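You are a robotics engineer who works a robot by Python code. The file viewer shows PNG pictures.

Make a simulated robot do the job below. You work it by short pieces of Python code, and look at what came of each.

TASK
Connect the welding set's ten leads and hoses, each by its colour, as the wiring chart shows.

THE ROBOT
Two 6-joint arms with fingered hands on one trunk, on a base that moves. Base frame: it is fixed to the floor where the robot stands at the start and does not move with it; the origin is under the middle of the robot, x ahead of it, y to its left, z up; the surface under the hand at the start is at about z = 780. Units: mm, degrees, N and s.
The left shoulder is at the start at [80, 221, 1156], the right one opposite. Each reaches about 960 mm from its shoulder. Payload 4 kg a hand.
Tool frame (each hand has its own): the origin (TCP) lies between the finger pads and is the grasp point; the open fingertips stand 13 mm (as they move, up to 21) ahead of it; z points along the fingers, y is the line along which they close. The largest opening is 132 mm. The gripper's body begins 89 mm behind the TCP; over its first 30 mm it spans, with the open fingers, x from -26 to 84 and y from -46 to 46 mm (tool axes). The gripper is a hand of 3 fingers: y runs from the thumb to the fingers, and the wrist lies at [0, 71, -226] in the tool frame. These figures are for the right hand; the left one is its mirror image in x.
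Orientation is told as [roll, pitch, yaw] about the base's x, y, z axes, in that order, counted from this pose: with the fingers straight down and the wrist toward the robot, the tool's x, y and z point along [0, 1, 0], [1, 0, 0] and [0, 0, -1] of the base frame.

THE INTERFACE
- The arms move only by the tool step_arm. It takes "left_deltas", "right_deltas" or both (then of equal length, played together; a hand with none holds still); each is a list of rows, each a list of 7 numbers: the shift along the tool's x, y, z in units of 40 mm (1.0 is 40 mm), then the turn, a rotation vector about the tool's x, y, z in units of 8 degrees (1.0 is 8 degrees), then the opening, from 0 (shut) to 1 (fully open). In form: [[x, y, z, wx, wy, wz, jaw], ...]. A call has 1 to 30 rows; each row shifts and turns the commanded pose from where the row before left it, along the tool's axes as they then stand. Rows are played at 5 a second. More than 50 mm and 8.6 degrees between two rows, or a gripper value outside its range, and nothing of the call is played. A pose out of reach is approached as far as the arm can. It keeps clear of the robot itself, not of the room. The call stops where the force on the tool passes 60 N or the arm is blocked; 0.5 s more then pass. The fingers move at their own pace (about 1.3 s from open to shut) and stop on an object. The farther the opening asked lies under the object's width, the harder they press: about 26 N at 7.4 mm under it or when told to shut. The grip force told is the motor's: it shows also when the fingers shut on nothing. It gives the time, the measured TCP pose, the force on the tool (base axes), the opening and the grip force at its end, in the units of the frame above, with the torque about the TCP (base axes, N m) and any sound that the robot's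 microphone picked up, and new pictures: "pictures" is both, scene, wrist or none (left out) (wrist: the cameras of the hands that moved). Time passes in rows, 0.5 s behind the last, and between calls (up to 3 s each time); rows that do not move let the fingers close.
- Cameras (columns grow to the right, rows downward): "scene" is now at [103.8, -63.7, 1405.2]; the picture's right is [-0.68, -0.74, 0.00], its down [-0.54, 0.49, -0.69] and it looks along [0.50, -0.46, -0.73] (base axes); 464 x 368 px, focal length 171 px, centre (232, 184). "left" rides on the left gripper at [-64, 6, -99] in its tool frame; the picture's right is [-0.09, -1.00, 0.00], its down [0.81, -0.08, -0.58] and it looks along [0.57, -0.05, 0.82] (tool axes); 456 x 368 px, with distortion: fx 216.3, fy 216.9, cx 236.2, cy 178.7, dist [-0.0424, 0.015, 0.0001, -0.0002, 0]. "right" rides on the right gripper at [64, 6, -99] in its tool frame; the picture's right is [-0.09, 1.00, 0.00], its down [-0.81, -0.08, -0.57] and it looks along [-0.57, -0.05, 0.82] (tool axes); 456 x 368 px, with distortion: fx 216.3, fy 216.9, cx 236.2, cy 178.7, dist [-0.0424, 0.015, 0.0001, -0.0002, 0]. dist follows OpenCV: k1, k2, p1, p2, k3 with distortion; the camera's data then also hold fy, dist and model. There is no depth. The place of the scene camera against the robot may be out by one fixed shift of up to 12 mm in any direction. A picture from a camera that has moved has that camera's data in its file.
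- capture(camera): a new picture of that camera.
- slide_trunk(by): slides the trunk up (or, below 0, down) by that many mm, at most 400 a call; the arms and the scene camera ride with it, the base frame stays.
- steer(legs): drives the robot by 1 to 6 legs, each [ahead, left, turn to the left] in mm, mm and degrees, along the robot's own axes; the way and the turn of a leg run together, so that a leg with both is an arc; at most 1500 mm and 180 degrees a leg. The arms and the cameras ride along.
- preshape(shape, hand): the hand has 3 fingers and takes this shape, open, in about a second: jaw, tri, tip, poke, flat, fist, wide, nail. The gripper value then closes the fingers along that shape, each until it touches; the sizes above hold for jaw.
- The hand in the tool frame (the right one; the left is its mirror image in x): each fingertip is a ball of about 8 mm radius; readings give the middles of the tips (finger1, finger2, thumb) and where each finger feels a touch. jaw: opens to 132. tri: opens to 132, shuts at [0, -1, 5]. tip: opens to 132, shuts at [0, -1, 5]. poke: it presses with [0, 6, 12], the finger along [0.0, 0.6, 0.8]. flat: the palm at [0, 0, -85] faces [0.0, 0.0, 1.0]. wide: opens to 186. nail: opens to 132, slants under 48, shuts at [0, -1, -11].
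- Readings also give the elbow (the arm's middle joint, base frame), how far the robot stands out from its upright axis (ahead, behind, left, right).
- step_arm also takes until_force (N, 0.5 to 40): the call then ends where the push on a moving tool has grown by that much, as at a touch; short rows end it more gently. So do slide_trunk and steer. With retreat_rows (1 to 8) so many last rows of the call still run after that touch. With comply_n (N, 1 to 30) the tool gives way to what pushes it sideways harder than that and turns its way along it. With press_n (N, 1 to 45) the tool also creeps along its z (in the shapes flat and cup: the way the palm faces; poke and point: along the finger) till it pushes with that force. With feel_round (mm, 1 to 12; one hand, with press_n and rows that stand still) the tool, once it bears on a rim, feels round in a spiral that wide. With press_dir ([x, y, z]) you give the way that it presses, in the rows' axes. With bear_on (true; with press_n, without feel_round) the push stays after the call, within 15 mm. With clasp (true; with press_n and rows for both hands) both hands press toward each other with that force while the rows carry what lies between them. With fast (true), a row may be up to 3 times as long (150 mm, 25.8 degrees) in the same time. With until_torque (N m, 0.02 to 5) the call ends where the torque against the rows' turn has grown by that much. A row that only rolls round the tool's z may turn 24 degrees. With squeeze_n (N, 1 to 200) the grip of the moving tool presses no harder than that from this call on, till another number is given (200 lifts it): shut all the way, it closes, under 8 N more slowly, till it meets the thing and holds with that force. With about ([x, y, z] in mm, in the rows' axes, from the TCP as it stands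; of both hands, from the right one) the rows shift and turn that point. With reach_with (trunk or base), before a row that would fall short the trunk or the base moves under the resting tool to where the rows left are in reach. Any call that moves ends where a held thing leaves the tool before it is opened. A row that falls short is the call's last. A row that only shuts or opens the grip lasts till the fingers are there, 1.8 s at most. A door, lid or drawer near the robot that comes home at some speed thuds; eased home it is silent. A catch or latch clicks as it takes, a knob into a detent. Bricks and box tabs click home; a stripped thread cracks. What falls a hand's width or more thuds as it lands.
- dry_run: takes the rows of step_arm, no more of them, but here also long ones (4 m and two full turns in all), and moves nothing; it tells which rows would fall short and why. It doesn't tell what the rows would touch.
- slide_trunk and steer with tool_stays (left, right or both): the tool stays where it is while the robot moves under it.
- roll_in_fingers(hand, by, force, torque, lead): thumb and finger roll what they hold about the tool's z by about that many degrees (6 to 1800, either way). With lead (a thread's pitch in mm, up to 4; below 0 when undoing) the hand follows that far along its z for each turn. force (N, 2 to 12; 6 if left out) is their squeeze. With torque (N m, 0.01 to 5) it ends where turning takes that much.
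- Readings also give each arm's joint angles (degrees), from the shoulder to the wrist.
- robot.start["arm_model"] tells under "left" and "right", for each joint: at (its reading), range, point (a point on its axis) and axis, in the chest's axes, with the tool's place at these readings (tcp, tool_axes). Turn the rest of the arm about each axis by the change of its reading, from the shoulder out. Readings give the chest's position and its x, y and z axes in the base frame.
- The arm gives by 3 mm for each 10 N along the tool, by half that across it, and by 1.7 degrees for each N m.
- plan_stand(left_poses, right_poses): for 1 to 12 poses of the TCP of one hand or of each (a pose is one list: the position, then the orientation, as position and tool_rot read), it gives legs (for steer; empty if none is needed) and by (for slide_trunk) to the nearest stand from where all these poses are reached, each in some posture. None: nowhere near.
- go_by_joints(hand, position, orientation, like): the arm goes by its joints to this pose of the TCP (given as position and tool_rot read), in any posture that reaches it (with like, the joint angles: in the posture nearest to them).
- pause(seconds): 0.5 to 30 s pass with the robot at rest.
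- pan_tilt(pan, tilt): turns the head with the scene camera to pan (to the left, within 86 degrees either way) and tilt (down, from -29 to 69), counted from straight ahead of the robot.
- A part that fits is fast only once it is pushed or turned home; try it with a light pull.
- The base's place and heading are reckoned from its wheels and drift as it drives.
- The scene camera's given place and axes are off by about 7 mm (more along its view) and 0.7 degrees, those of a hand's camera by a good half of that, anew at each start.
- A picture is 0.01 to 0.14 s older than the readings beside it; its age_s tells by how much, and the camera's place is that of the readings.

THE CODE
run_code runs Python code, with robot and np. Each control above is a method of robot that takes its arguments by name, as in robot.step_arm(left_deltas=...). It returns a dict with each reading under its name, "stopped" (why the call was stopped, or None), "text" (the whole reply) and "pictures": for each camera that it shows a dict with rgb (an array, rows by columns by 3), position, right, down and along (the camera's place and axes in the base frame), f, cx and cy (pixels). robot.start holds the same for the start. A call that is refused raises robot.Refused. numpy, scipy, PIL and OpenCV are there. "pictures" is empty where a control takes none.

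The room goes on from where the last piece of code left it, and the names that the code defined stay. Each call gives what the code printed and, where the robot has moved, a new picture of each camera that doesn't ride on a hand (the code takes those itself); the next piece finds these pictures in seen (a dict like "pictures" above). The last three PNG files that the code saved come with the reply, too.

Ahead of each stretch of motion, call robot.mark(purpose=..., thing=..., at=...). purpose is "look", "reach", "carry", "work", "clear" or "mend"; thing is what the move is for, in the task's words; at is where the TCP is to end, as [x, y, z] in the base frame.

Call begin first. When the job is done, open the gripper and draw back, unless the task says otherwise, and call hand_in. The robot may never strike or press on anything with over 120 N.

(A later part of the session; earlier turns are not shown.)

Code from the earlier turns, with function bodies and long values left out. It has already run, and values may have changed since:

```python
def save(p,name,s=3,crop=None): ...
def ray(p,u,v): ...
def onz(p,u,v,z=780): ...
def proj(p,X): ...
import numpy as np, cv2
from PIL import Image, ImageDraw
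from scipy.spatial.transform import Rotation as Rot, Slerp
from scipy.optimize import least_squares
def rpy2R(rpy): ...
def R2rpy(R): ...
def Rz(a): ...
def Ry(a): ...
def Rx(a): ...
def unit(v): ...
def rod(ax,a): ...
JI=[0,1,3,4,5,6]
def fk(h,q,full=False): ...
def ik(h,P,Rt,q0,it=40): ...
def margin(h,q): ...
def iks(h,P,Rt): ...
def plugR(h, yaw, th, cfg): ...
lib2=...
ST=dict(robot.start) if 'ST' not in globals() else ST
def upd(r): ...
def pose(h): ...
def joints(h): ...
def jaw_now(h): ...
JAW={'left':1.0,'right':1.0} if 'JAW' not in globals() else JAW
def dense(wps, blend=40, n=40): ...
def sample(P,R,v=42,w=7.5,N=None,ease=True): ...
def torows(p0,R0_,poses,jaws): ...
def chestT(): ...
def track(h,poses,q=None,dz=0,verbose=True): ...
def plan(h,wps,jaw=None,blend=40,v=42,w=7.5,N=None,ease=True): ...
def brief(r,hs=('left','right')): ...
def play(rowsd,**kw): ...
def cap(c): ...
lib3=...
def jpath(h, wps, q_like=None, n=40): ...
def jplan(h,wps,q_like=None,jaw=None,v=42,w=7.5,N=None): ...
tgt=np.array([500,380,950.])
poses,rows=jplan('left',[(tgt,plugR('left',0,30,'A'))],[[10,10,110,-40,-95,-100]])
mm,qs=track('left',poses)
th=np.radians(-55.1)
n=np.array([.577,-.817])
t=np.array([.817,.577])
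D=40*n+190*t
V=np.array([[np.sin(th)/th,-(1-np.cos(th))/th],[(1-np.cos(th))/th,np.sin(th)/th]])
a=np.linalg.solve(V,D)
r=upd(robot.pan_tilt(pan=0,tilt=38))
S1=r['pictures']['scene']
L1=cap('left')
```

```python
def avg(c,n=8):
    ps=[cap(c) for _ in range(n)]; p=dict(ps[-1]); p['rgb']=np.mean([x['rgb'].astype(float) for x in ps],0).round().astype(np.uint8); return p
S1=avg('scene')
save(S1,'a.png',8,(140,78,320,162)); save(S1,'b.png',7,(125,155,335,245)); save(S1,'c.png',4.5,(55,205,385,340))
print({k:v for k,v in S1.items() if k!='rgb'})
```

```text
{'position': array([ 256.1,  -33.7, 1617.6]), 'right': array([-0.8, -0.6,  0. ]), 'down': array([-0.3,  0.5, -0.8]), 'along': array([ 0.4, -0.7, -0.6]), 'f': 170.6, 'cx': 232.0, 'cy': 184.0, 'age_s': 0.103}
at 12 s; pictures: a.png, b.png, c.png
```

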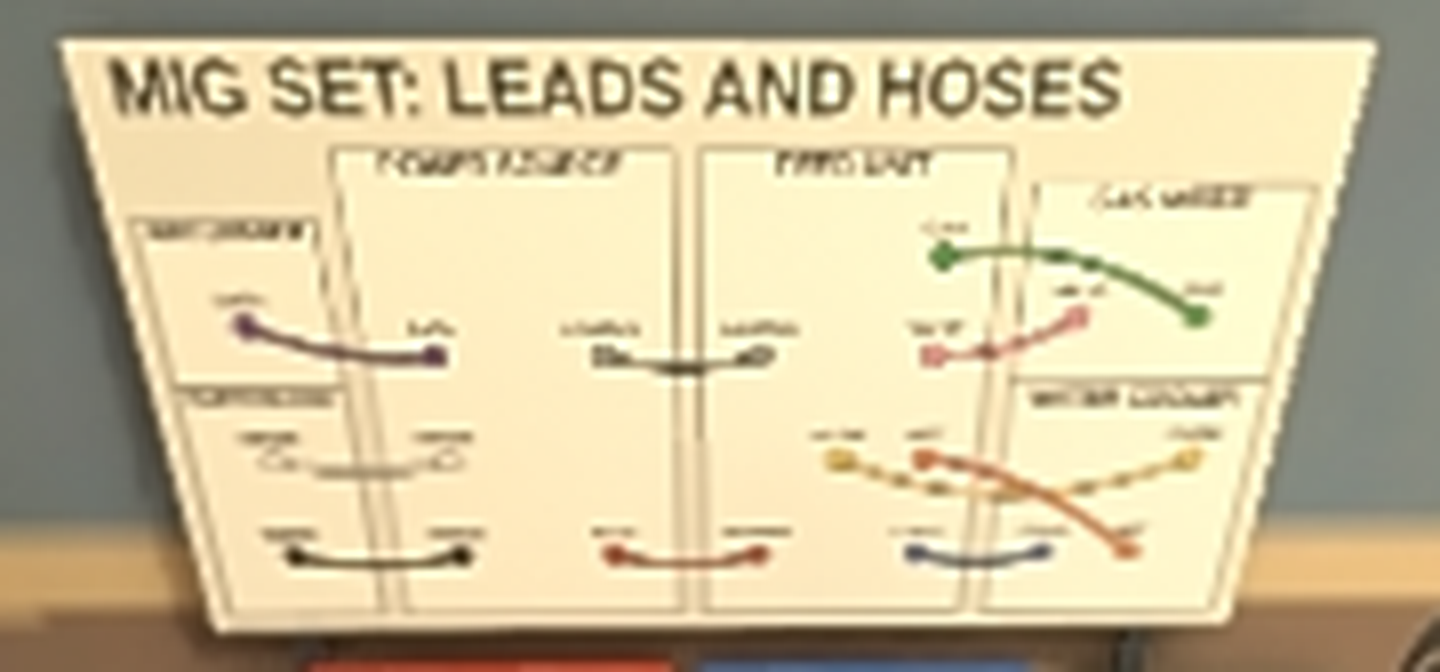

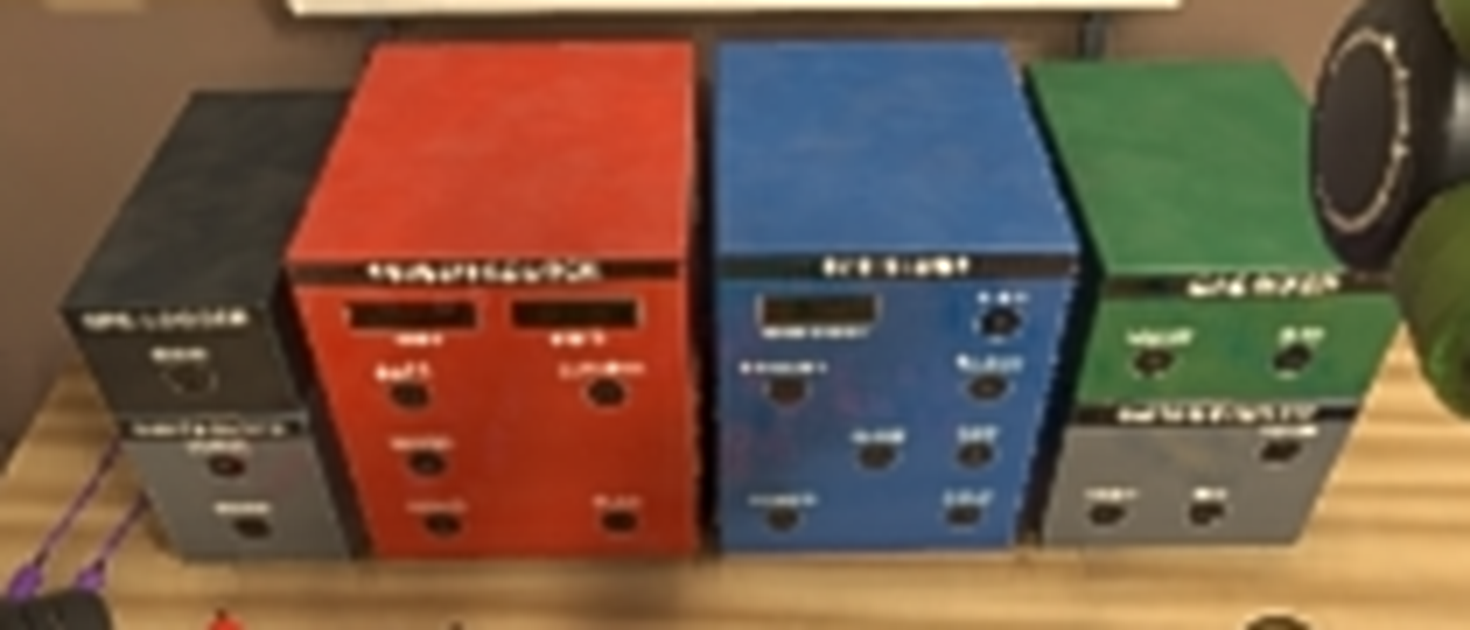

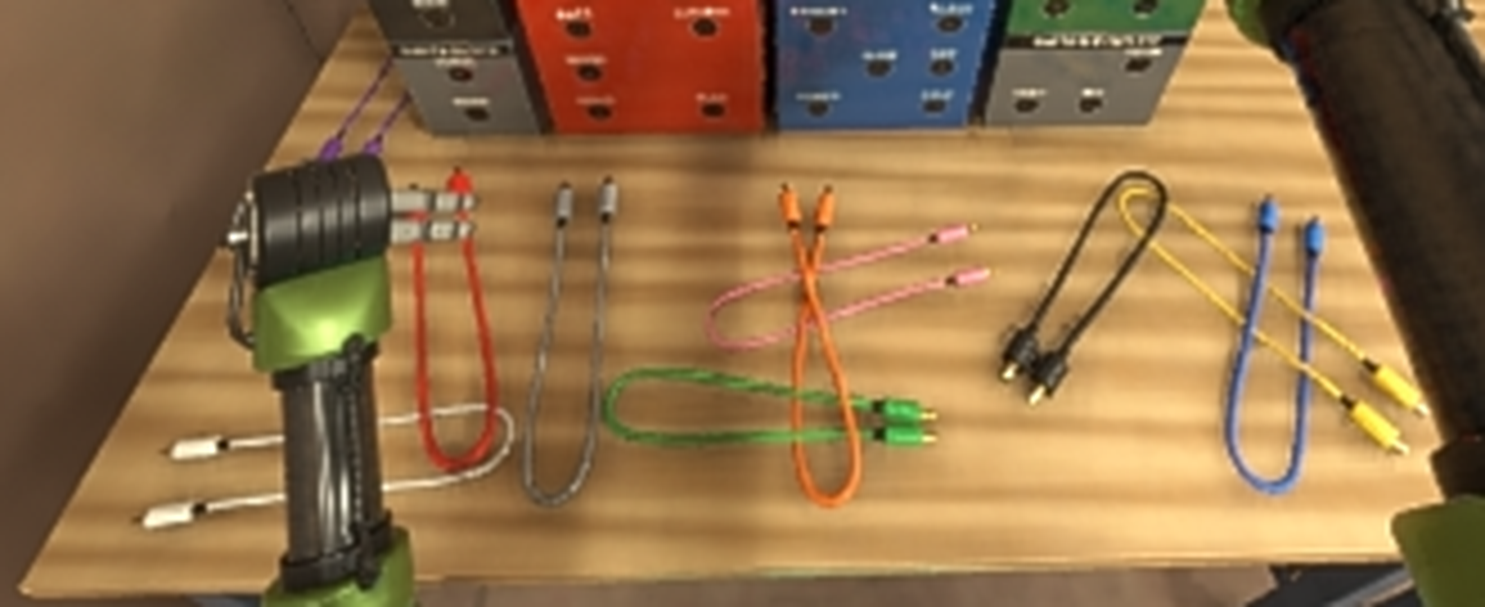

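```python
np.set_printoptions(precision=1,suppress=True,linewidth=200)
L1=avg('left',4)
O=np.array([178.0,78.2,0]); HD=-56.0
def B(p): return Rz(-HD)@(np.asarray(p,float)-O)      # base frame -> bench frame
def W(p): return Rz(HD)@np.asarray(p,float)+O
def tri(obs):
    A=np.zeros((3,3)); b=np.zeros(3)
    for p,u,v in obs:
        o,d=ray(p,u,v); M=np.eye(3)-np.outer(d,d); A+=M; b+=M@o
    X=np.linalg.solve(A,b); return X,[np.linalg.norm(np.cross(X-ray(p,u,v)[0],ray(p,u,v)[1])).round(1) for p,u,v in obs]
def px(x,y,s,x0=0,y0=0): return ((x+.5)/s-.5+x0,(y+.5)/s-.5+y0)
socS={'logDATA':(190,378),'eSENSE':(227,464),'eWORK':(252,526),'pDATA':(410,393),'pSENSE':(427,462),'pMINUS':(441,523),'pCONTROL':(605,391),'pPLUS':(618,520),'fCONTROL':(787,390),'fPOWER':(781,517),'fFLOW':(876,455),'fGAS':(998,322),'fVALVE':(986,387),'fHOT':(974,453),'fCOLD':(963,514),'gVALVE':(1152,360),'gGAS':(1292,358),'cCOLD':(1107,513),'cHOT':(1206,512),'cFLOW':(1279,450)}
socS={k:px(*v,7,125,155) for k,v in socS.items()}
socL={'logDATA':(582,697),'eSENSE':(590,519),'eWORK':(595,406),'pDATA':(297,639),'pSENSE':(331,502),'pMINUS':(360,391)}
for k,v in socL.items():
    X,e=tri([(S1,*socS[k]),(L1,*px(*v,2.5))]); print(k,B(X),e)
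for k,(a,b) in {'eb_l':((186,560),(697,354)),'eb_r':((352,558),(497,340)),'p_l':((372,558),(462,338)),'p_r':((697,555),(85,316)),'log_tl':((63,305),(720,860))}.items():
    X,e=tri([(S1,*px(*a,7,125,155)),(L1,*px(*b,2.5))]); print(k,B(X),e,B(onz(S1,*px(*a,7,125,155))),B(onz(L1,*px(*b,2.5))))
for a in [(716,552),(1016,548),(1043,545),(1297,543)]: print(B(onz(S1,*px(*a,7,125,155))))
save(L1,'a.png',7,(220,65,400,160)); save(L1,'b.png',7,(85,55,185,125)); save(L1,'c.png',6,(100,140,280,310))
```

```text
logDATA [ 721.8  400.4 1003. ] [np.float64(0.4), np.float64(0.4)]
eSENSE [729.2 402.7 899.3] [np.float64(3.1), np.float64(3.1)]
eWORK [731.5 404.  816.8] [np.float64(5.7), np.float64(5.7)]
pDATA [720.  244.4 985.4] [np.float64(5.3), np.float64(5.3)]
pSENSE [720.5 245.  907. ] [np.float64(7.1), np.float64(7.1)]
pMINUS [719.6 246.4 831. ] [np.float64(8.9), np.float64(8.9)]
eb_l [748.  484.1 750.2] [np.float64(3.9), np.float64(3.9)] [729.2 471.8 780. ] [703.  467.9 780. ]
eb_r [727.2 330.3 774.8] [np.float64(8.7), np.float64(8.7)] [731.8 335.4 780. ] [707.9 327.5 780. ]
p_l [717.6 308.5 785. ] [np.float64(10.8), np.float64(10.8)] [731.9 318.9 780. ] [709.1 303.1 780. ]
p_r [719.9  46.8 789.4] [np.float64(8.2), np.float64(8.2)] [736.1  50.5 780. ] [720.7  36.6 780. ]
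log_tl [ 720.7  470.1 1074.1] [np.float64(4.8), np.float64(4.8)] [1036.4  714.8  780. ] [-621.    72.6  780. ]
[739.1  34.9 780. ]
[ 744.2 -214.8  780. ]
[ 747.3 -237.8  780. ]
[ 750.3 -450.5  780. ]
at 12 s; pictures: a.png, b.png, c.png
```

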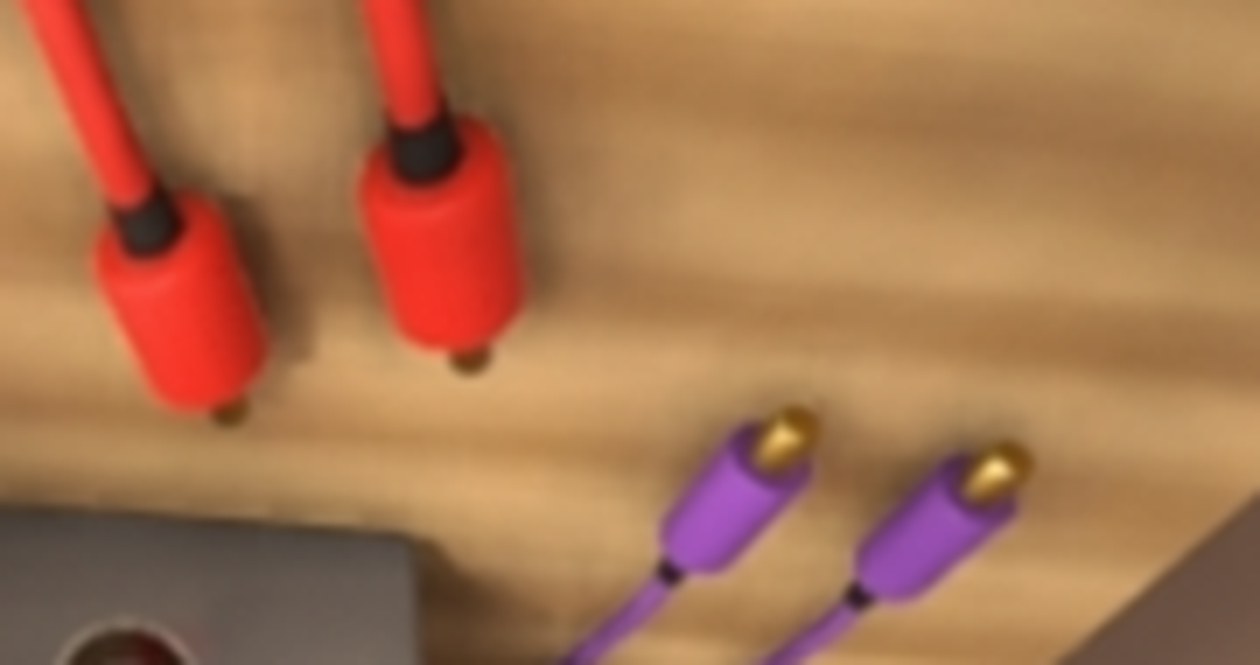

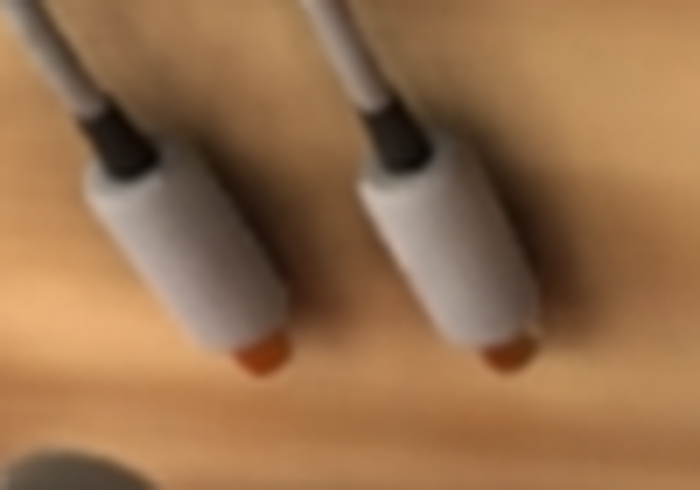

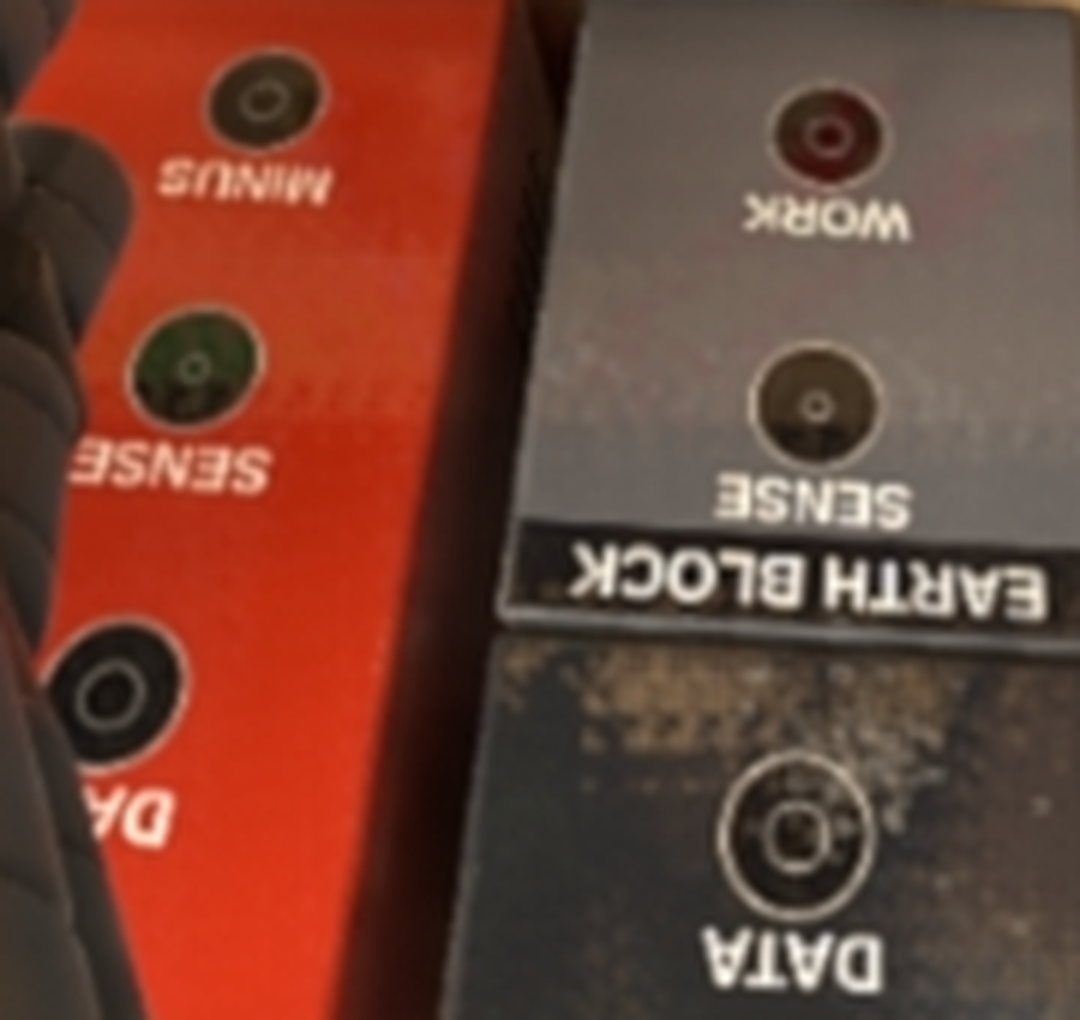

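```python
def grab(c,n=3):
    p=avg(c,n)
    if c in ('left','right'):
        p['tcp'],p['R']=pose(c); p['tips']=np.array(ST[c+'_fingertips']); 
    p['cam']=c
    return p
L1['tcp'],L1['R']=pose('left'); L1['tips']=np.array(ST['left_fingertips']); L1['cam']='left'; S1['cam']='scene'
print(L1['R'].T@(L1['position']-L1['tcp']), [ (L1['R'].T@L1[k]*1000).round() for k in ('right','down','along')])
def overlay(p,name,s,crop=None,pts=(),balls=(),lines=()):
    crop=crop or (0,0,p['rgb'].shape[1],p['rgb'].shape[0])
    im=Image.fromarray(p['rgb']).crop(crop); im=im.resize((int(im.width*s),int(im.height*s)),Image.BICUBIC); d=ImageDraw.Draw(im)
    T=lambda uv:((uv[...,0]-crop[0]+.5)*s-.5,(uv[...,1]-crop[1]+.5)*s-.5)
    for X in pts:
        x,y=T(proj(p,X)[0]); d.line([x-5,y,x+5,y],fill=(0,255,255)); d.line([x,y-5,x,y+5],fill=(0,255,255))
    for X,r_ in balls:
        v=np.array(X)-p['position']; a=unit(np.cross(v,[.3,.2,1])); b=unit(np.cross(v,a)); t=np.linspace(0,2*np.pi,40)[:,None]
        x,y=T(proj(p,X+r_*(a*np.cos(t)+b*np.sin(t)))[0]); d.line(list(zip(x,y)),fill=(0,255,0))
    for Ln in lines:
        x,y=T(proj(p,np.array(Ln))[0]); d.line(list(zip(x,y)),fill=(0,255,255))
    im.save(name); return im
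overlay(L1,'a.png',3,balls=[(L1['tcp']+L1['R']@t,8) for t in L1['tips']])
for nm,pp,z in (('red1',[(360,180),(505,135),(400,320),(527,290),(423,165),(470,362)],792),('red2',[(95,262),(218,200),(160,392),(270,340),(148,240),(230,412)],792),('pur',[(660,540),(715,573),(735,435),(812,480),(797,428),(675,570)],788)):
    print(nm,[B(onz(L1,*px(*q,7,220,65),z)).round(1).tolist() for q in pp])
print('grey',[B(onz(L1,*px(*q,7,85,55),790)).round(1).tolist() for q in [(360,185),(455,140),(445,335),(538,300),(405,155),(510,358)]])
```

```text
[-64.9   7.1 -98.2] [array([ -95., -995.,   -2.]), array([ 815.,  -76., -575.]), array([572., -56., 818.])]
red1 [[583.2, 426.3, 792.0], [570.4, 448.2, 792.0], [616.0, 441.9, 792.0], [604.7, 463.5, 792.0], [578.5, 436.3, 792.0], [625.6, 458.7, 792.0]]
red2 [[609.0, 381.4, 792.0], [591.0, 402.2, 792.0], [643.8, 397.7, 792.0], [625.2, 417.8, 792.0], [602.1, 390.8, 792.0], [648.0, 413.2, 792.0]]
pur [[683.7, 523.3, 788.0], [694.9, 542.2, 788.0], [643.8, 523.5, 788.0], [656.1, 547.3, 788.0], [639.6, 535.4, 788.0], [695.3, 532.0, 788.0]]
grey [[591.3, 259.9, 790.0], [579.7, 279.5, 790.0], [626.6, 265.1, 790.0], [615.0, 285.8, 790.0], [583.8, 269.9, 790.0], [631.5, 276.7, 790.0]]
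at 12 s; pictures: a.png
```

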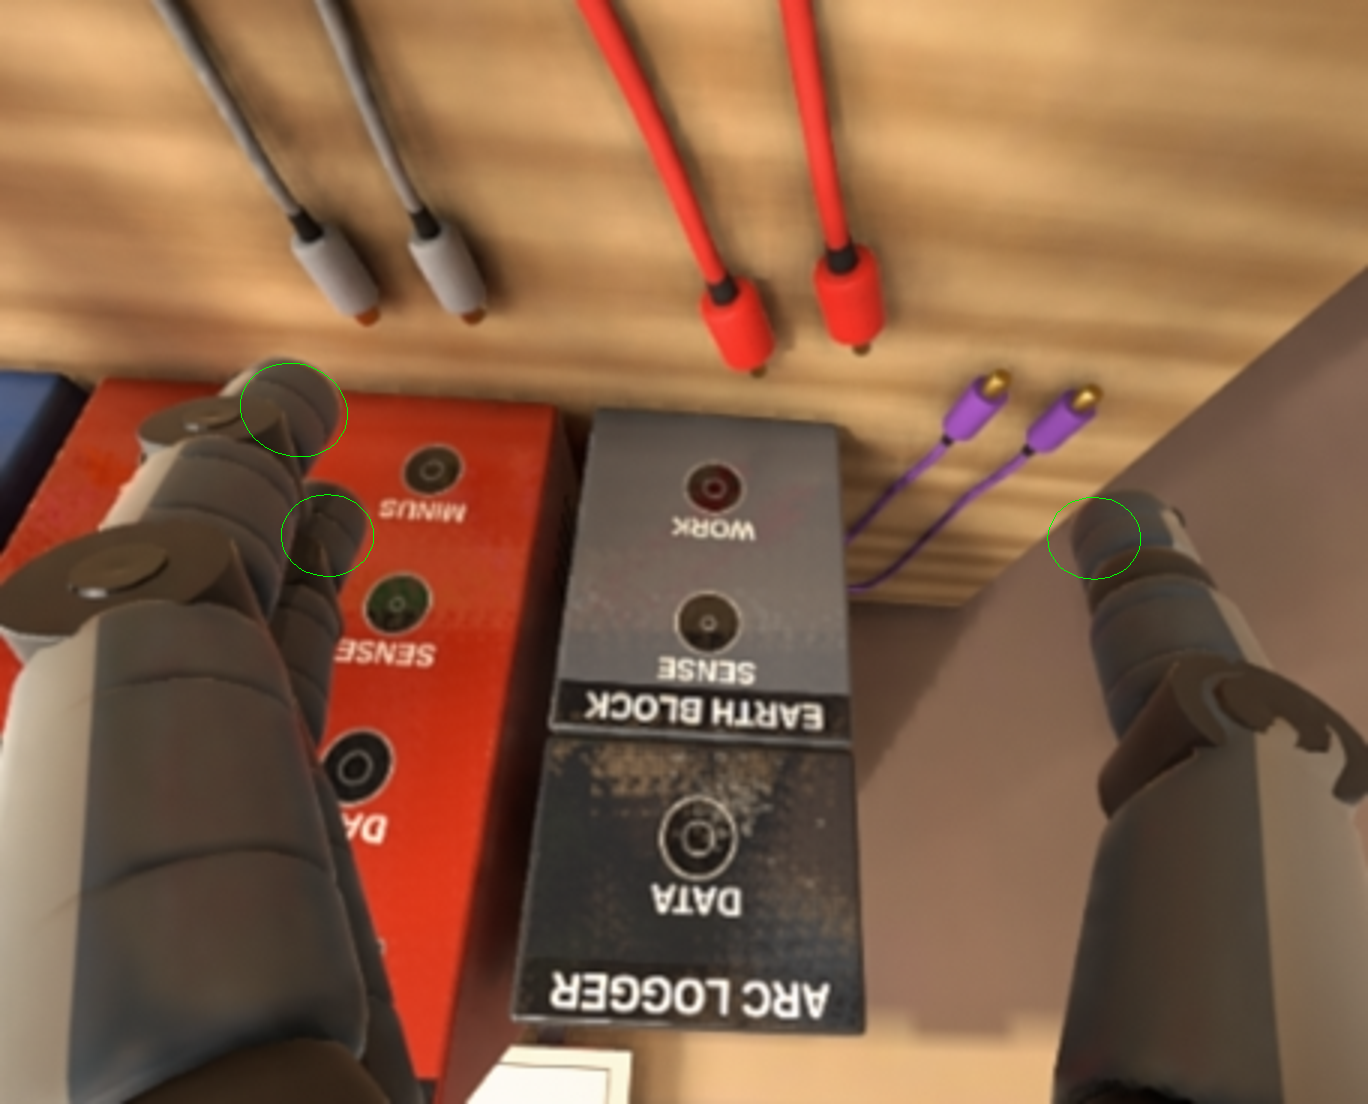

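```python
TH=14
def gpose(h,xyz,yaw,th=None,cfg='A'):   # bench-frame position and plug heading -> base pose
    return W(xyz),plugR(h,yaw+HD,TH if th is None else th,cfg)
wp=gpose('left',[612,397,865],26)
poses,rows=plan('left',[wp],jaw=38/132); track('left',poses); print(len(rows))
robot.mark(purpose='reach',thing='red lead, first plug',at=W([616,398,798]).round().tolist())
r=play({'left':rows}); print(r['left_fingertips'],B(r['left_position']))
L2=grab('left')
overlay(L2,'a.png',3,balls=[(L2['tcp']+L2['R']@t,8) for t in L2['tips']])
```

```text
left margin 12.7 end q [   9.   23.   83.  -43. -102.  -80.]
6
t 14.0 stopped: None {}
  left [849.1, -207.6, 865.4] [14.0, -0.1, -120.1] F [0.7, 0.8, -0.1] M [-0.01, 0.01, 0.02] w 41.9 g 0.1 q [   9.4   22.9   84.   -43.2 -102.5  -80. ]
  >> left joints allow a turn about the tool's z of: [90.0, -20.0]
[[-11.9, 28.4, 5.2], [12.2, 29.3, 4.5], [0.2, -28.8, 4.4]] [612.2 396.5 865.4]
at 14 s; pictures: scene, a.png
```

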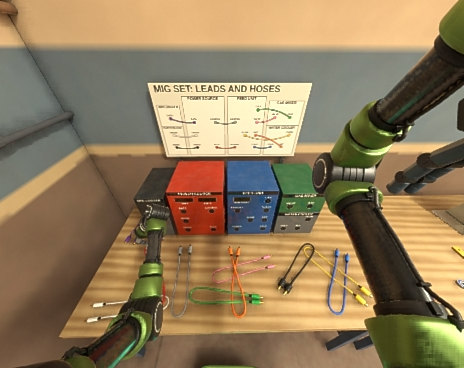

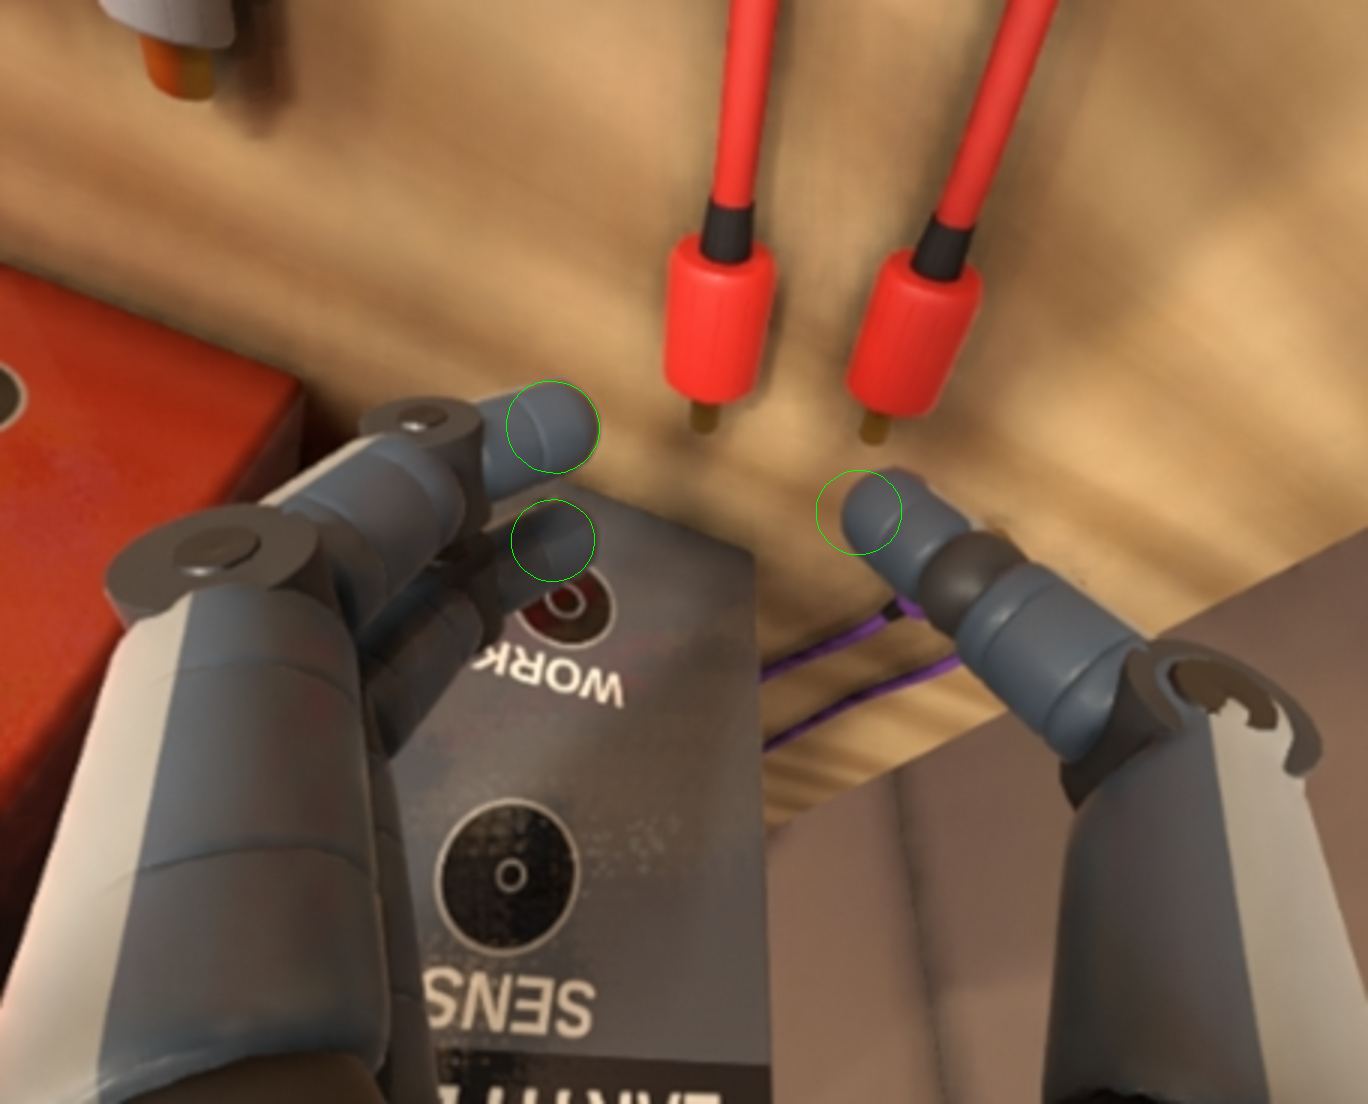

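```python
r=robot.capture(camera='left'); print(r['text'])
L2=grab('left')
overlay(L2,'a.png',3,balls=[(L2['tcp']+L2['R']@t,8) for t in L2['tips']])
save(L2,'b.png',9,(205,55,345,160))
```

```text
taken
at 14 s; pictures: a.png, b.png
```

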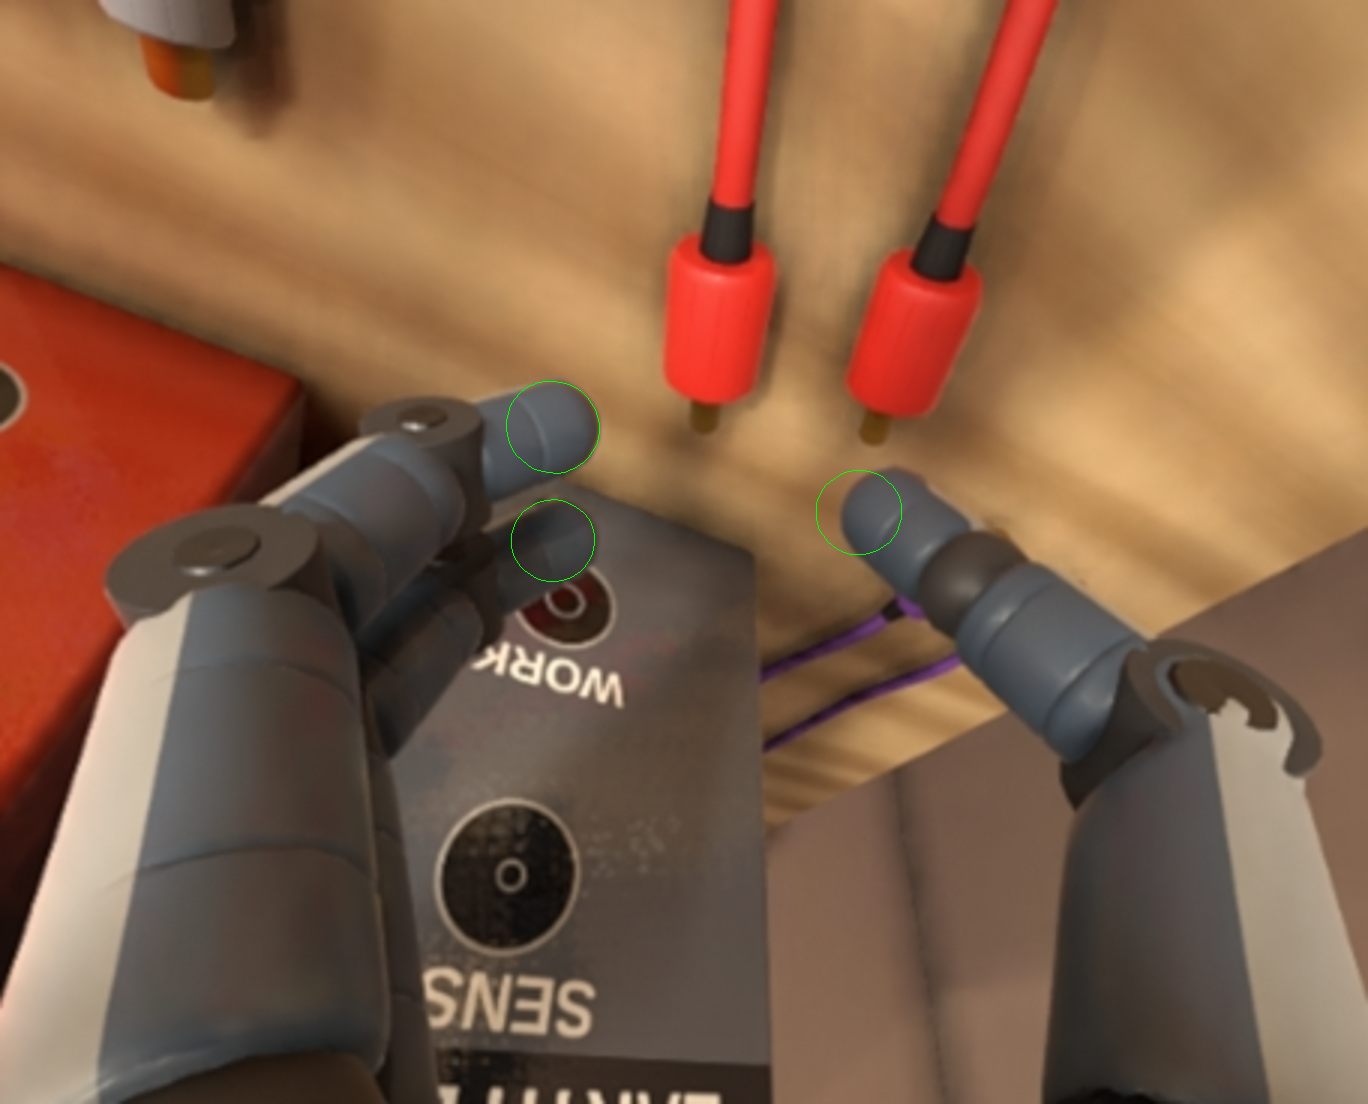

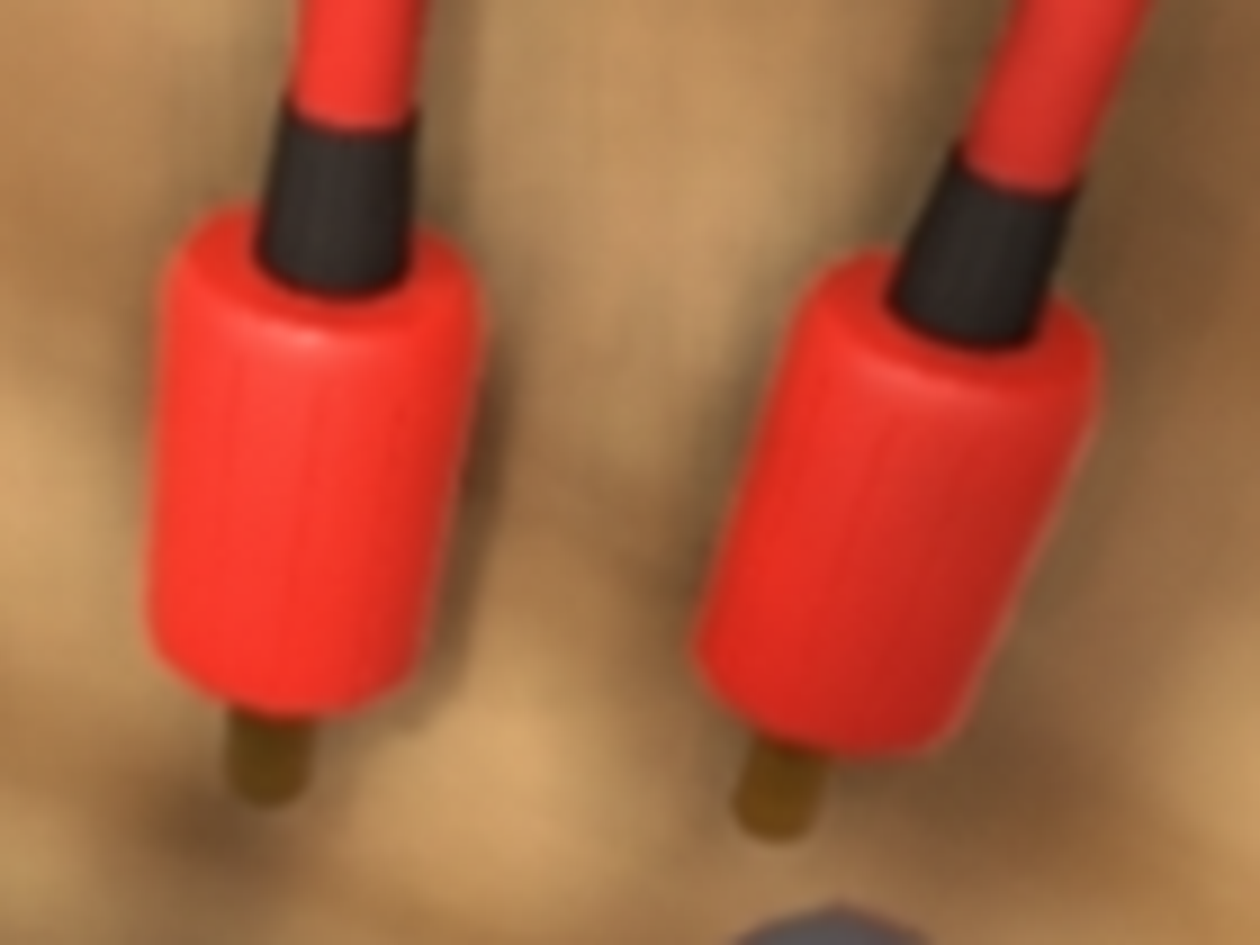

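```python
lib4 = r'''
from scipy.ndimage import map_coordinates, gaussian_filter1d
from scipy.spatial import ConvexHull
def axis_of(yaw,pit): 
    y,p_=np.radians(yaw+HD),np.radians(pit); return np.array([np.cos(y)*np.cos(p_),np.sin(y)*np.cos(p_),np.sin(p_)])
NA=48; _t=np.linspace(0,2*np.pi,NA,endpoint=False)
def rings(c,a,prof):
    e1=unit(np.cross([0,0,1.],a)); e2=np.cross(a,e1); ring=np.cos(_t)[:,None]*e1+np.sin(_t)[:,None]*e2
    return np.vstack([c+s*a+r*ring for s,r in prof])
def profs(d):
    r,L,rp,lp=d; f=min(2.5,r*.2)
    body=[(-L/2,r-f),(-L/2+.3*f,r-.3*f),(-L/2+f,r),(L/2-f*.6,r),(L/2-.18*f,r-.18*f),(L/2,r-f*.6)]
    g=min(1.5,rp*.4)
    pin=[(L/2,rp),(L/2+lp-g,rp),(L/2+lp,rp-g)]
    boot=[(-L/2,r*.5),(-L/2-45,r*.45)]
    return body,pin,boot
def hull2(p,X):
    uv=proj(p,X)[0]; h=ConvexHull(uv); return uv,h
def inside(h,uv,m=0): return (uv@h.equations[:,:2].T+h.equations[:,2]).max(1)<m
def contour(p,X,step=1.5):
    uv,h=hull2(p,X); V=h.vertices; I=[];
    seg=np.linalg.norm(uv[np.roll(V,-1)]-uv[V],axis=1); cs=np.r_[0,np.cumsum(seg)]
    s=np.arange(0,cs[-1],step); k=np.searchsorted(cs,s,side='right')-1; t=(s-cs[k])/seg[k]
    i,j=V[k],np.roll(V,-1)[k]; d=(uv[j]-uv[i])/seg[k][:,None]
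    return i,j,t,uv[i]*(1-t[:,None])+uv[j]*t[:,None],np.c_[d[:,1],-d[:,0]]
def lab_of(p):
    if 'lab' not in p: p['lab']=cv2.cvtColor(p['rgb'].astype(np.float32)/255,cv2.COLOR_RGB2Lab)
    return p['lab']
def edges(p,uv,nr,win,wl=.7):
    lab=lab_of(p); s=np.arange(-win-1,win+1.01,.25); Q=uv[:,None,:]+s[None,:,None]*nr[:,None,:]
    pr=np.stack([map_coordinates(lab[...,c],[Q[...,1],Q[...,0]],order=1,mode='nearest')*w for c,w in enumerate((wl,1,1))],-1)
    g=np.linalg.norm(gaussian_filter1d(pr,2.5,axis=1,order=1),axis=-1)*4
    g2=g*np.exp(-.5*(s/(win*1.2))**2); g2[:,:4]=0; g2[:,-4:]=0
    k=g2.argmax(1); n=np.arange(len(k))
    for _ in range(4): k=np.clip(k+np.where(g[n,np.minimum(k+1,len(s)-1)]>g[n,k],1,np.where(g[n,np.maximum(k-1,0)]>g[n,k],-1,0)),1,len(s)-2)
    a,b,c=g[n,k-1],g[n,k],g[n,k+1]; off=np.clip(.5*(a-c)/np.minimum(a-2*b+c,-1e-6),-1,1)
    return s[k]+off*.25,b
def fingermask(p,uv):
    out=np.zeros(len(uv),bool)
    for t in p.get('tips',[]):
        sg=np.sign(t[1]); t=np.array(t,float)
        X=np.vstack([p['tcp']+p['R']@(t+[0,sg*k,-k*.9])+9*Rot.random(60,random_state=1).apply([0,0,1.]) for k in (0,30)])
        out|=inside(hull2(p,X)[1],uv,1.0)
    return out
def fitplug(pics,x0,free,prior=None,wins=(6,4,3,2,2),tie=None,wl=.7,usepin=True):
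    # x: bench x,y,z of the body's middle, yaw, pitch, r, L, pin r, pin length
    x=np.array(x0,float); free=list(free); xp=x.copy()
    def geo(x):
        x=x.copy()
        if tie: tie(x)
        c=W(x[:3]); a=axis_of(x[3],x[4]); return [rings(c,a,pr) for pr in profs(x[5:9])]
    for win in wins:
        G=geo(x); obs=[]
        for p in pics:
            hs=[hull2(p,g)[1] for g in G]
            for gi in ((0,1) if usepin else (0,)):
                i,j,t,uv,nr=contour(p,G[gi],1.5 if gi==0 else 1.0)
                ok=(uv[:,0]>3)&(uv[:,1]>3)&(uv[:,0]<p['rgb'].shape[1]-3)&(uv[:,1]<p['rgb'].shape[0]-3)&~fingermask(p,uv)
                if gi==0: ok&=~inside(hs[2],uv,1.5)&~inside(hs[1],uv,1.0)
                else: ok&=~inside(hs[0],uv,2.5)
                if ok.sum()==0: continue
                off,g=edges(p,uv[ok],nr[ok],win if gi==0 else min(win,3),wl if gi==0 else 1)
                obs.append((p,gi,i[ok],j[ok],t[ok][:,None],uv[ok]+off[:,None]*nr[ok],nr[ok],np.clip(g/6,0,1)))
        def res(v):
            y=x.copy(); y[free]=v; G=geo(y); out=[]
            for p,gi,i,j,t,e,nr,w in obs:
                out.append((((proj(p,G[gi][i])[0]*(1-t)+proj(p,G[gi][j])[0]*t)-e)*nr).sum(1)*w)
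            if prior: out.append([np.repeat((y[k]-xp[k])/sd*.5,1)[0] for k,sd in prior.items()])
            return np.concatenate(out)
        so=least_squares(res,x[free],loss='soft_l1' if win>2.5 else 'cauchy',f_scale=.5); x[free]=so.x
    if tie: tie(x)
    return x,float(np.median(np.abs(so.fun)))
def pluglines(p,x):
    c=W(x[:3]); a=axis_of(x[3],x[4]); out=[]
    for pr in profs(x[5:9])[:2]:
        X=rings(c,a,pr); V=hull2(p,X)[1].vertices; out.append(X[np.r_[V,V[0]]])
    return out
def around(p,X,hw,hh=None):
    uv=proj(p,X)[0]; hh=hh or hw; return (int(uv[0]-hw),int(uv[1]-hh),int(uv[0]+hw),int(uv[1]+hh))
def side(ims,name):
    H=max(i.height for i in ims); im=Image.new('RGB',(sum(i.width for i in ims),H)); x=0
    for i in ims: im.paste(i,(x,0)); x+=i.width
    im.save(name)
'''
exec(lib4); open('lib4.py','w').write(lib4)
xs=[]
for x0 in ([619,399,792,26,0,12.5,38,3.5,18],[596,444,792,27,0,12.5,38,3.5,18]):
    x,e=fitplug([L1,L2],x0,range(9),prior={4:3}); print(x,e); xs.append(x)
ims=[overlay(p,'t.png',s_,around(p,W((xs[0][:3]+xs[1][:3])/2),hw),lines=pluglines(p,xs[0])+pluglines(p,xs[1])) for p,s_,hw in ((L1,8,42),(L2,5.5,62))]
side(ims,'a.png')
```

```text
[614.7 398.5 794.2  25.1  -1.8  13.   35.5   4.3  18.9] 0.14449334663628305
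[590.9 443.3 795.3  25.2  -1.3  12.7  35.5   4.   18.8] 0.12773130264861884
at 14 s; pictures: t.png, a.png
```

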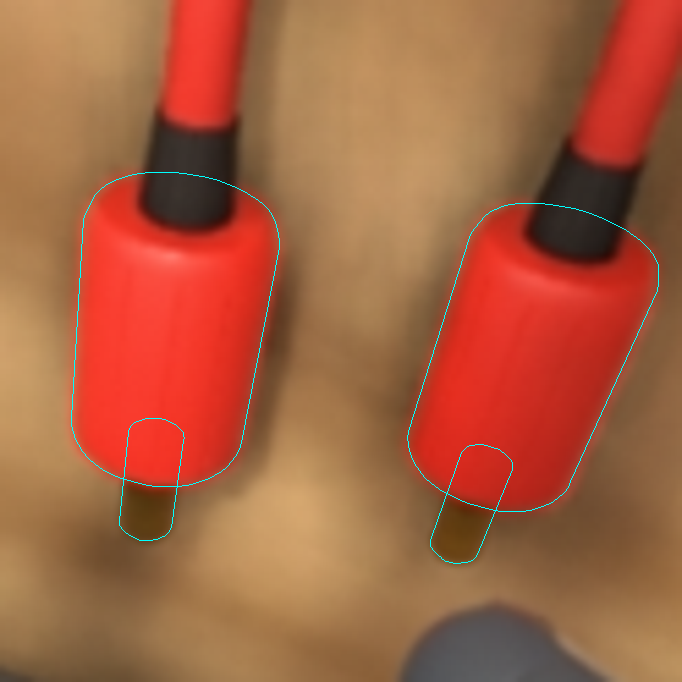

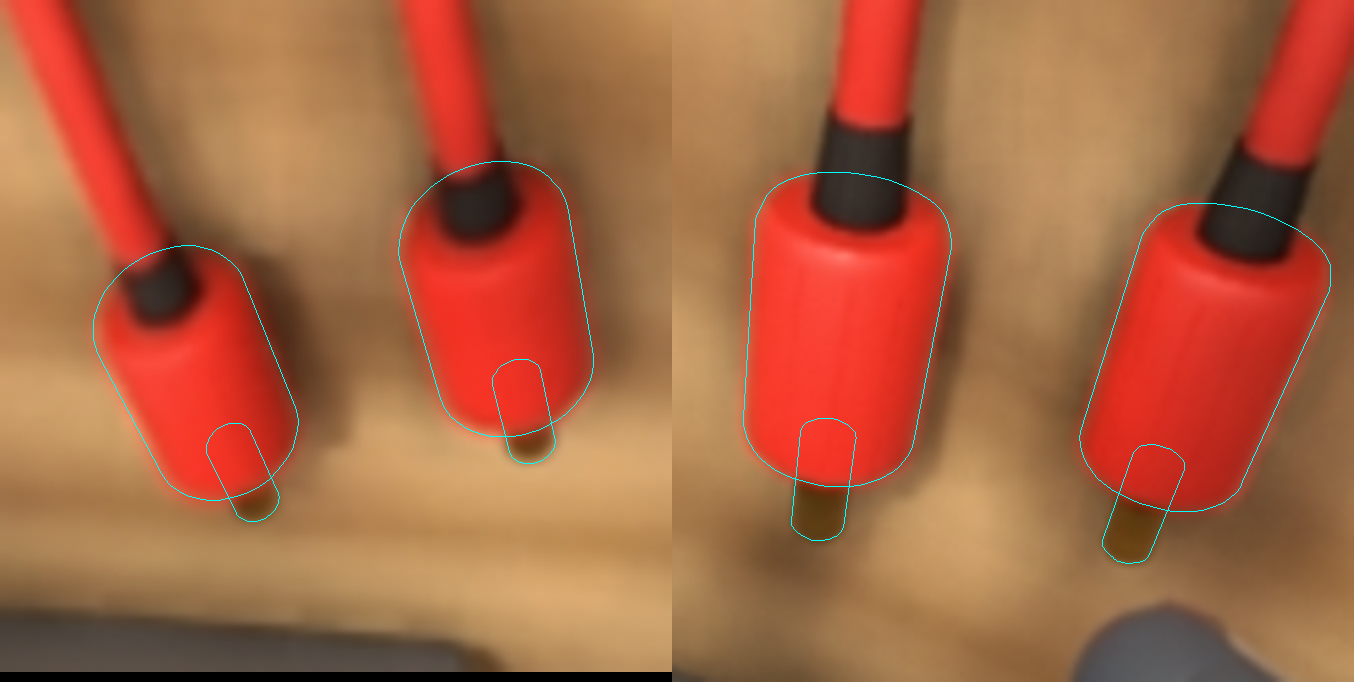

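```python
x=xs[0]; DIM={'red':[13,36,4.2,19]}
def grasp_pose(h,x,back,dz,th=None):
    a=axis_of(x[3],0); return W(x[:3])-back*a+[0,0,dz], plugR(h,x[3]+HD,TH if th is None else th,'A')
g=grasp_pose('left',x,4,4.5)
poses,rows=plan('left',[(g[0]+[0,0,30],g[1]),g],jaw=34/132,v=22,blend=10); print(len(rows))
r=play({'left':rows}); print(r['left_fingertips'],B(r['left_position']),B(g[0]))
L3=grab('left'); overlay(L3,'a.png',3,lines=pluglines(L3,xs[0])+pluglines(L3,xs[1]),balls=[(L3['tcp']+L3['R']@t,8) for t in L3['tips']])
```

```text
5
t 15.5 stopped: None {}
  left [849.9, -205.2, 797.1] [13.9, 0.0, -120.6] F [-0.2, -1.3, 0.8] M [0.02, 0.01, 0.0] w 34.1 g 0.1 q [  9.6  21.4  75.  -42.1 -94.3 -73.4]
  >> left_touch: [-, -, [-1.1, -40.5, -1.9]]
  >> left joints allow a turn about the tool's z of: [90.0, -50.0]
[[-11.6, 25.1, 4.8], [11.5, 25.1, 5.1], [-0.1, -25.7, 3.9]] [610.7 398.6 797.1] [611.  396.8 798.7]
at 15 s; pictures: scene, a.png
```

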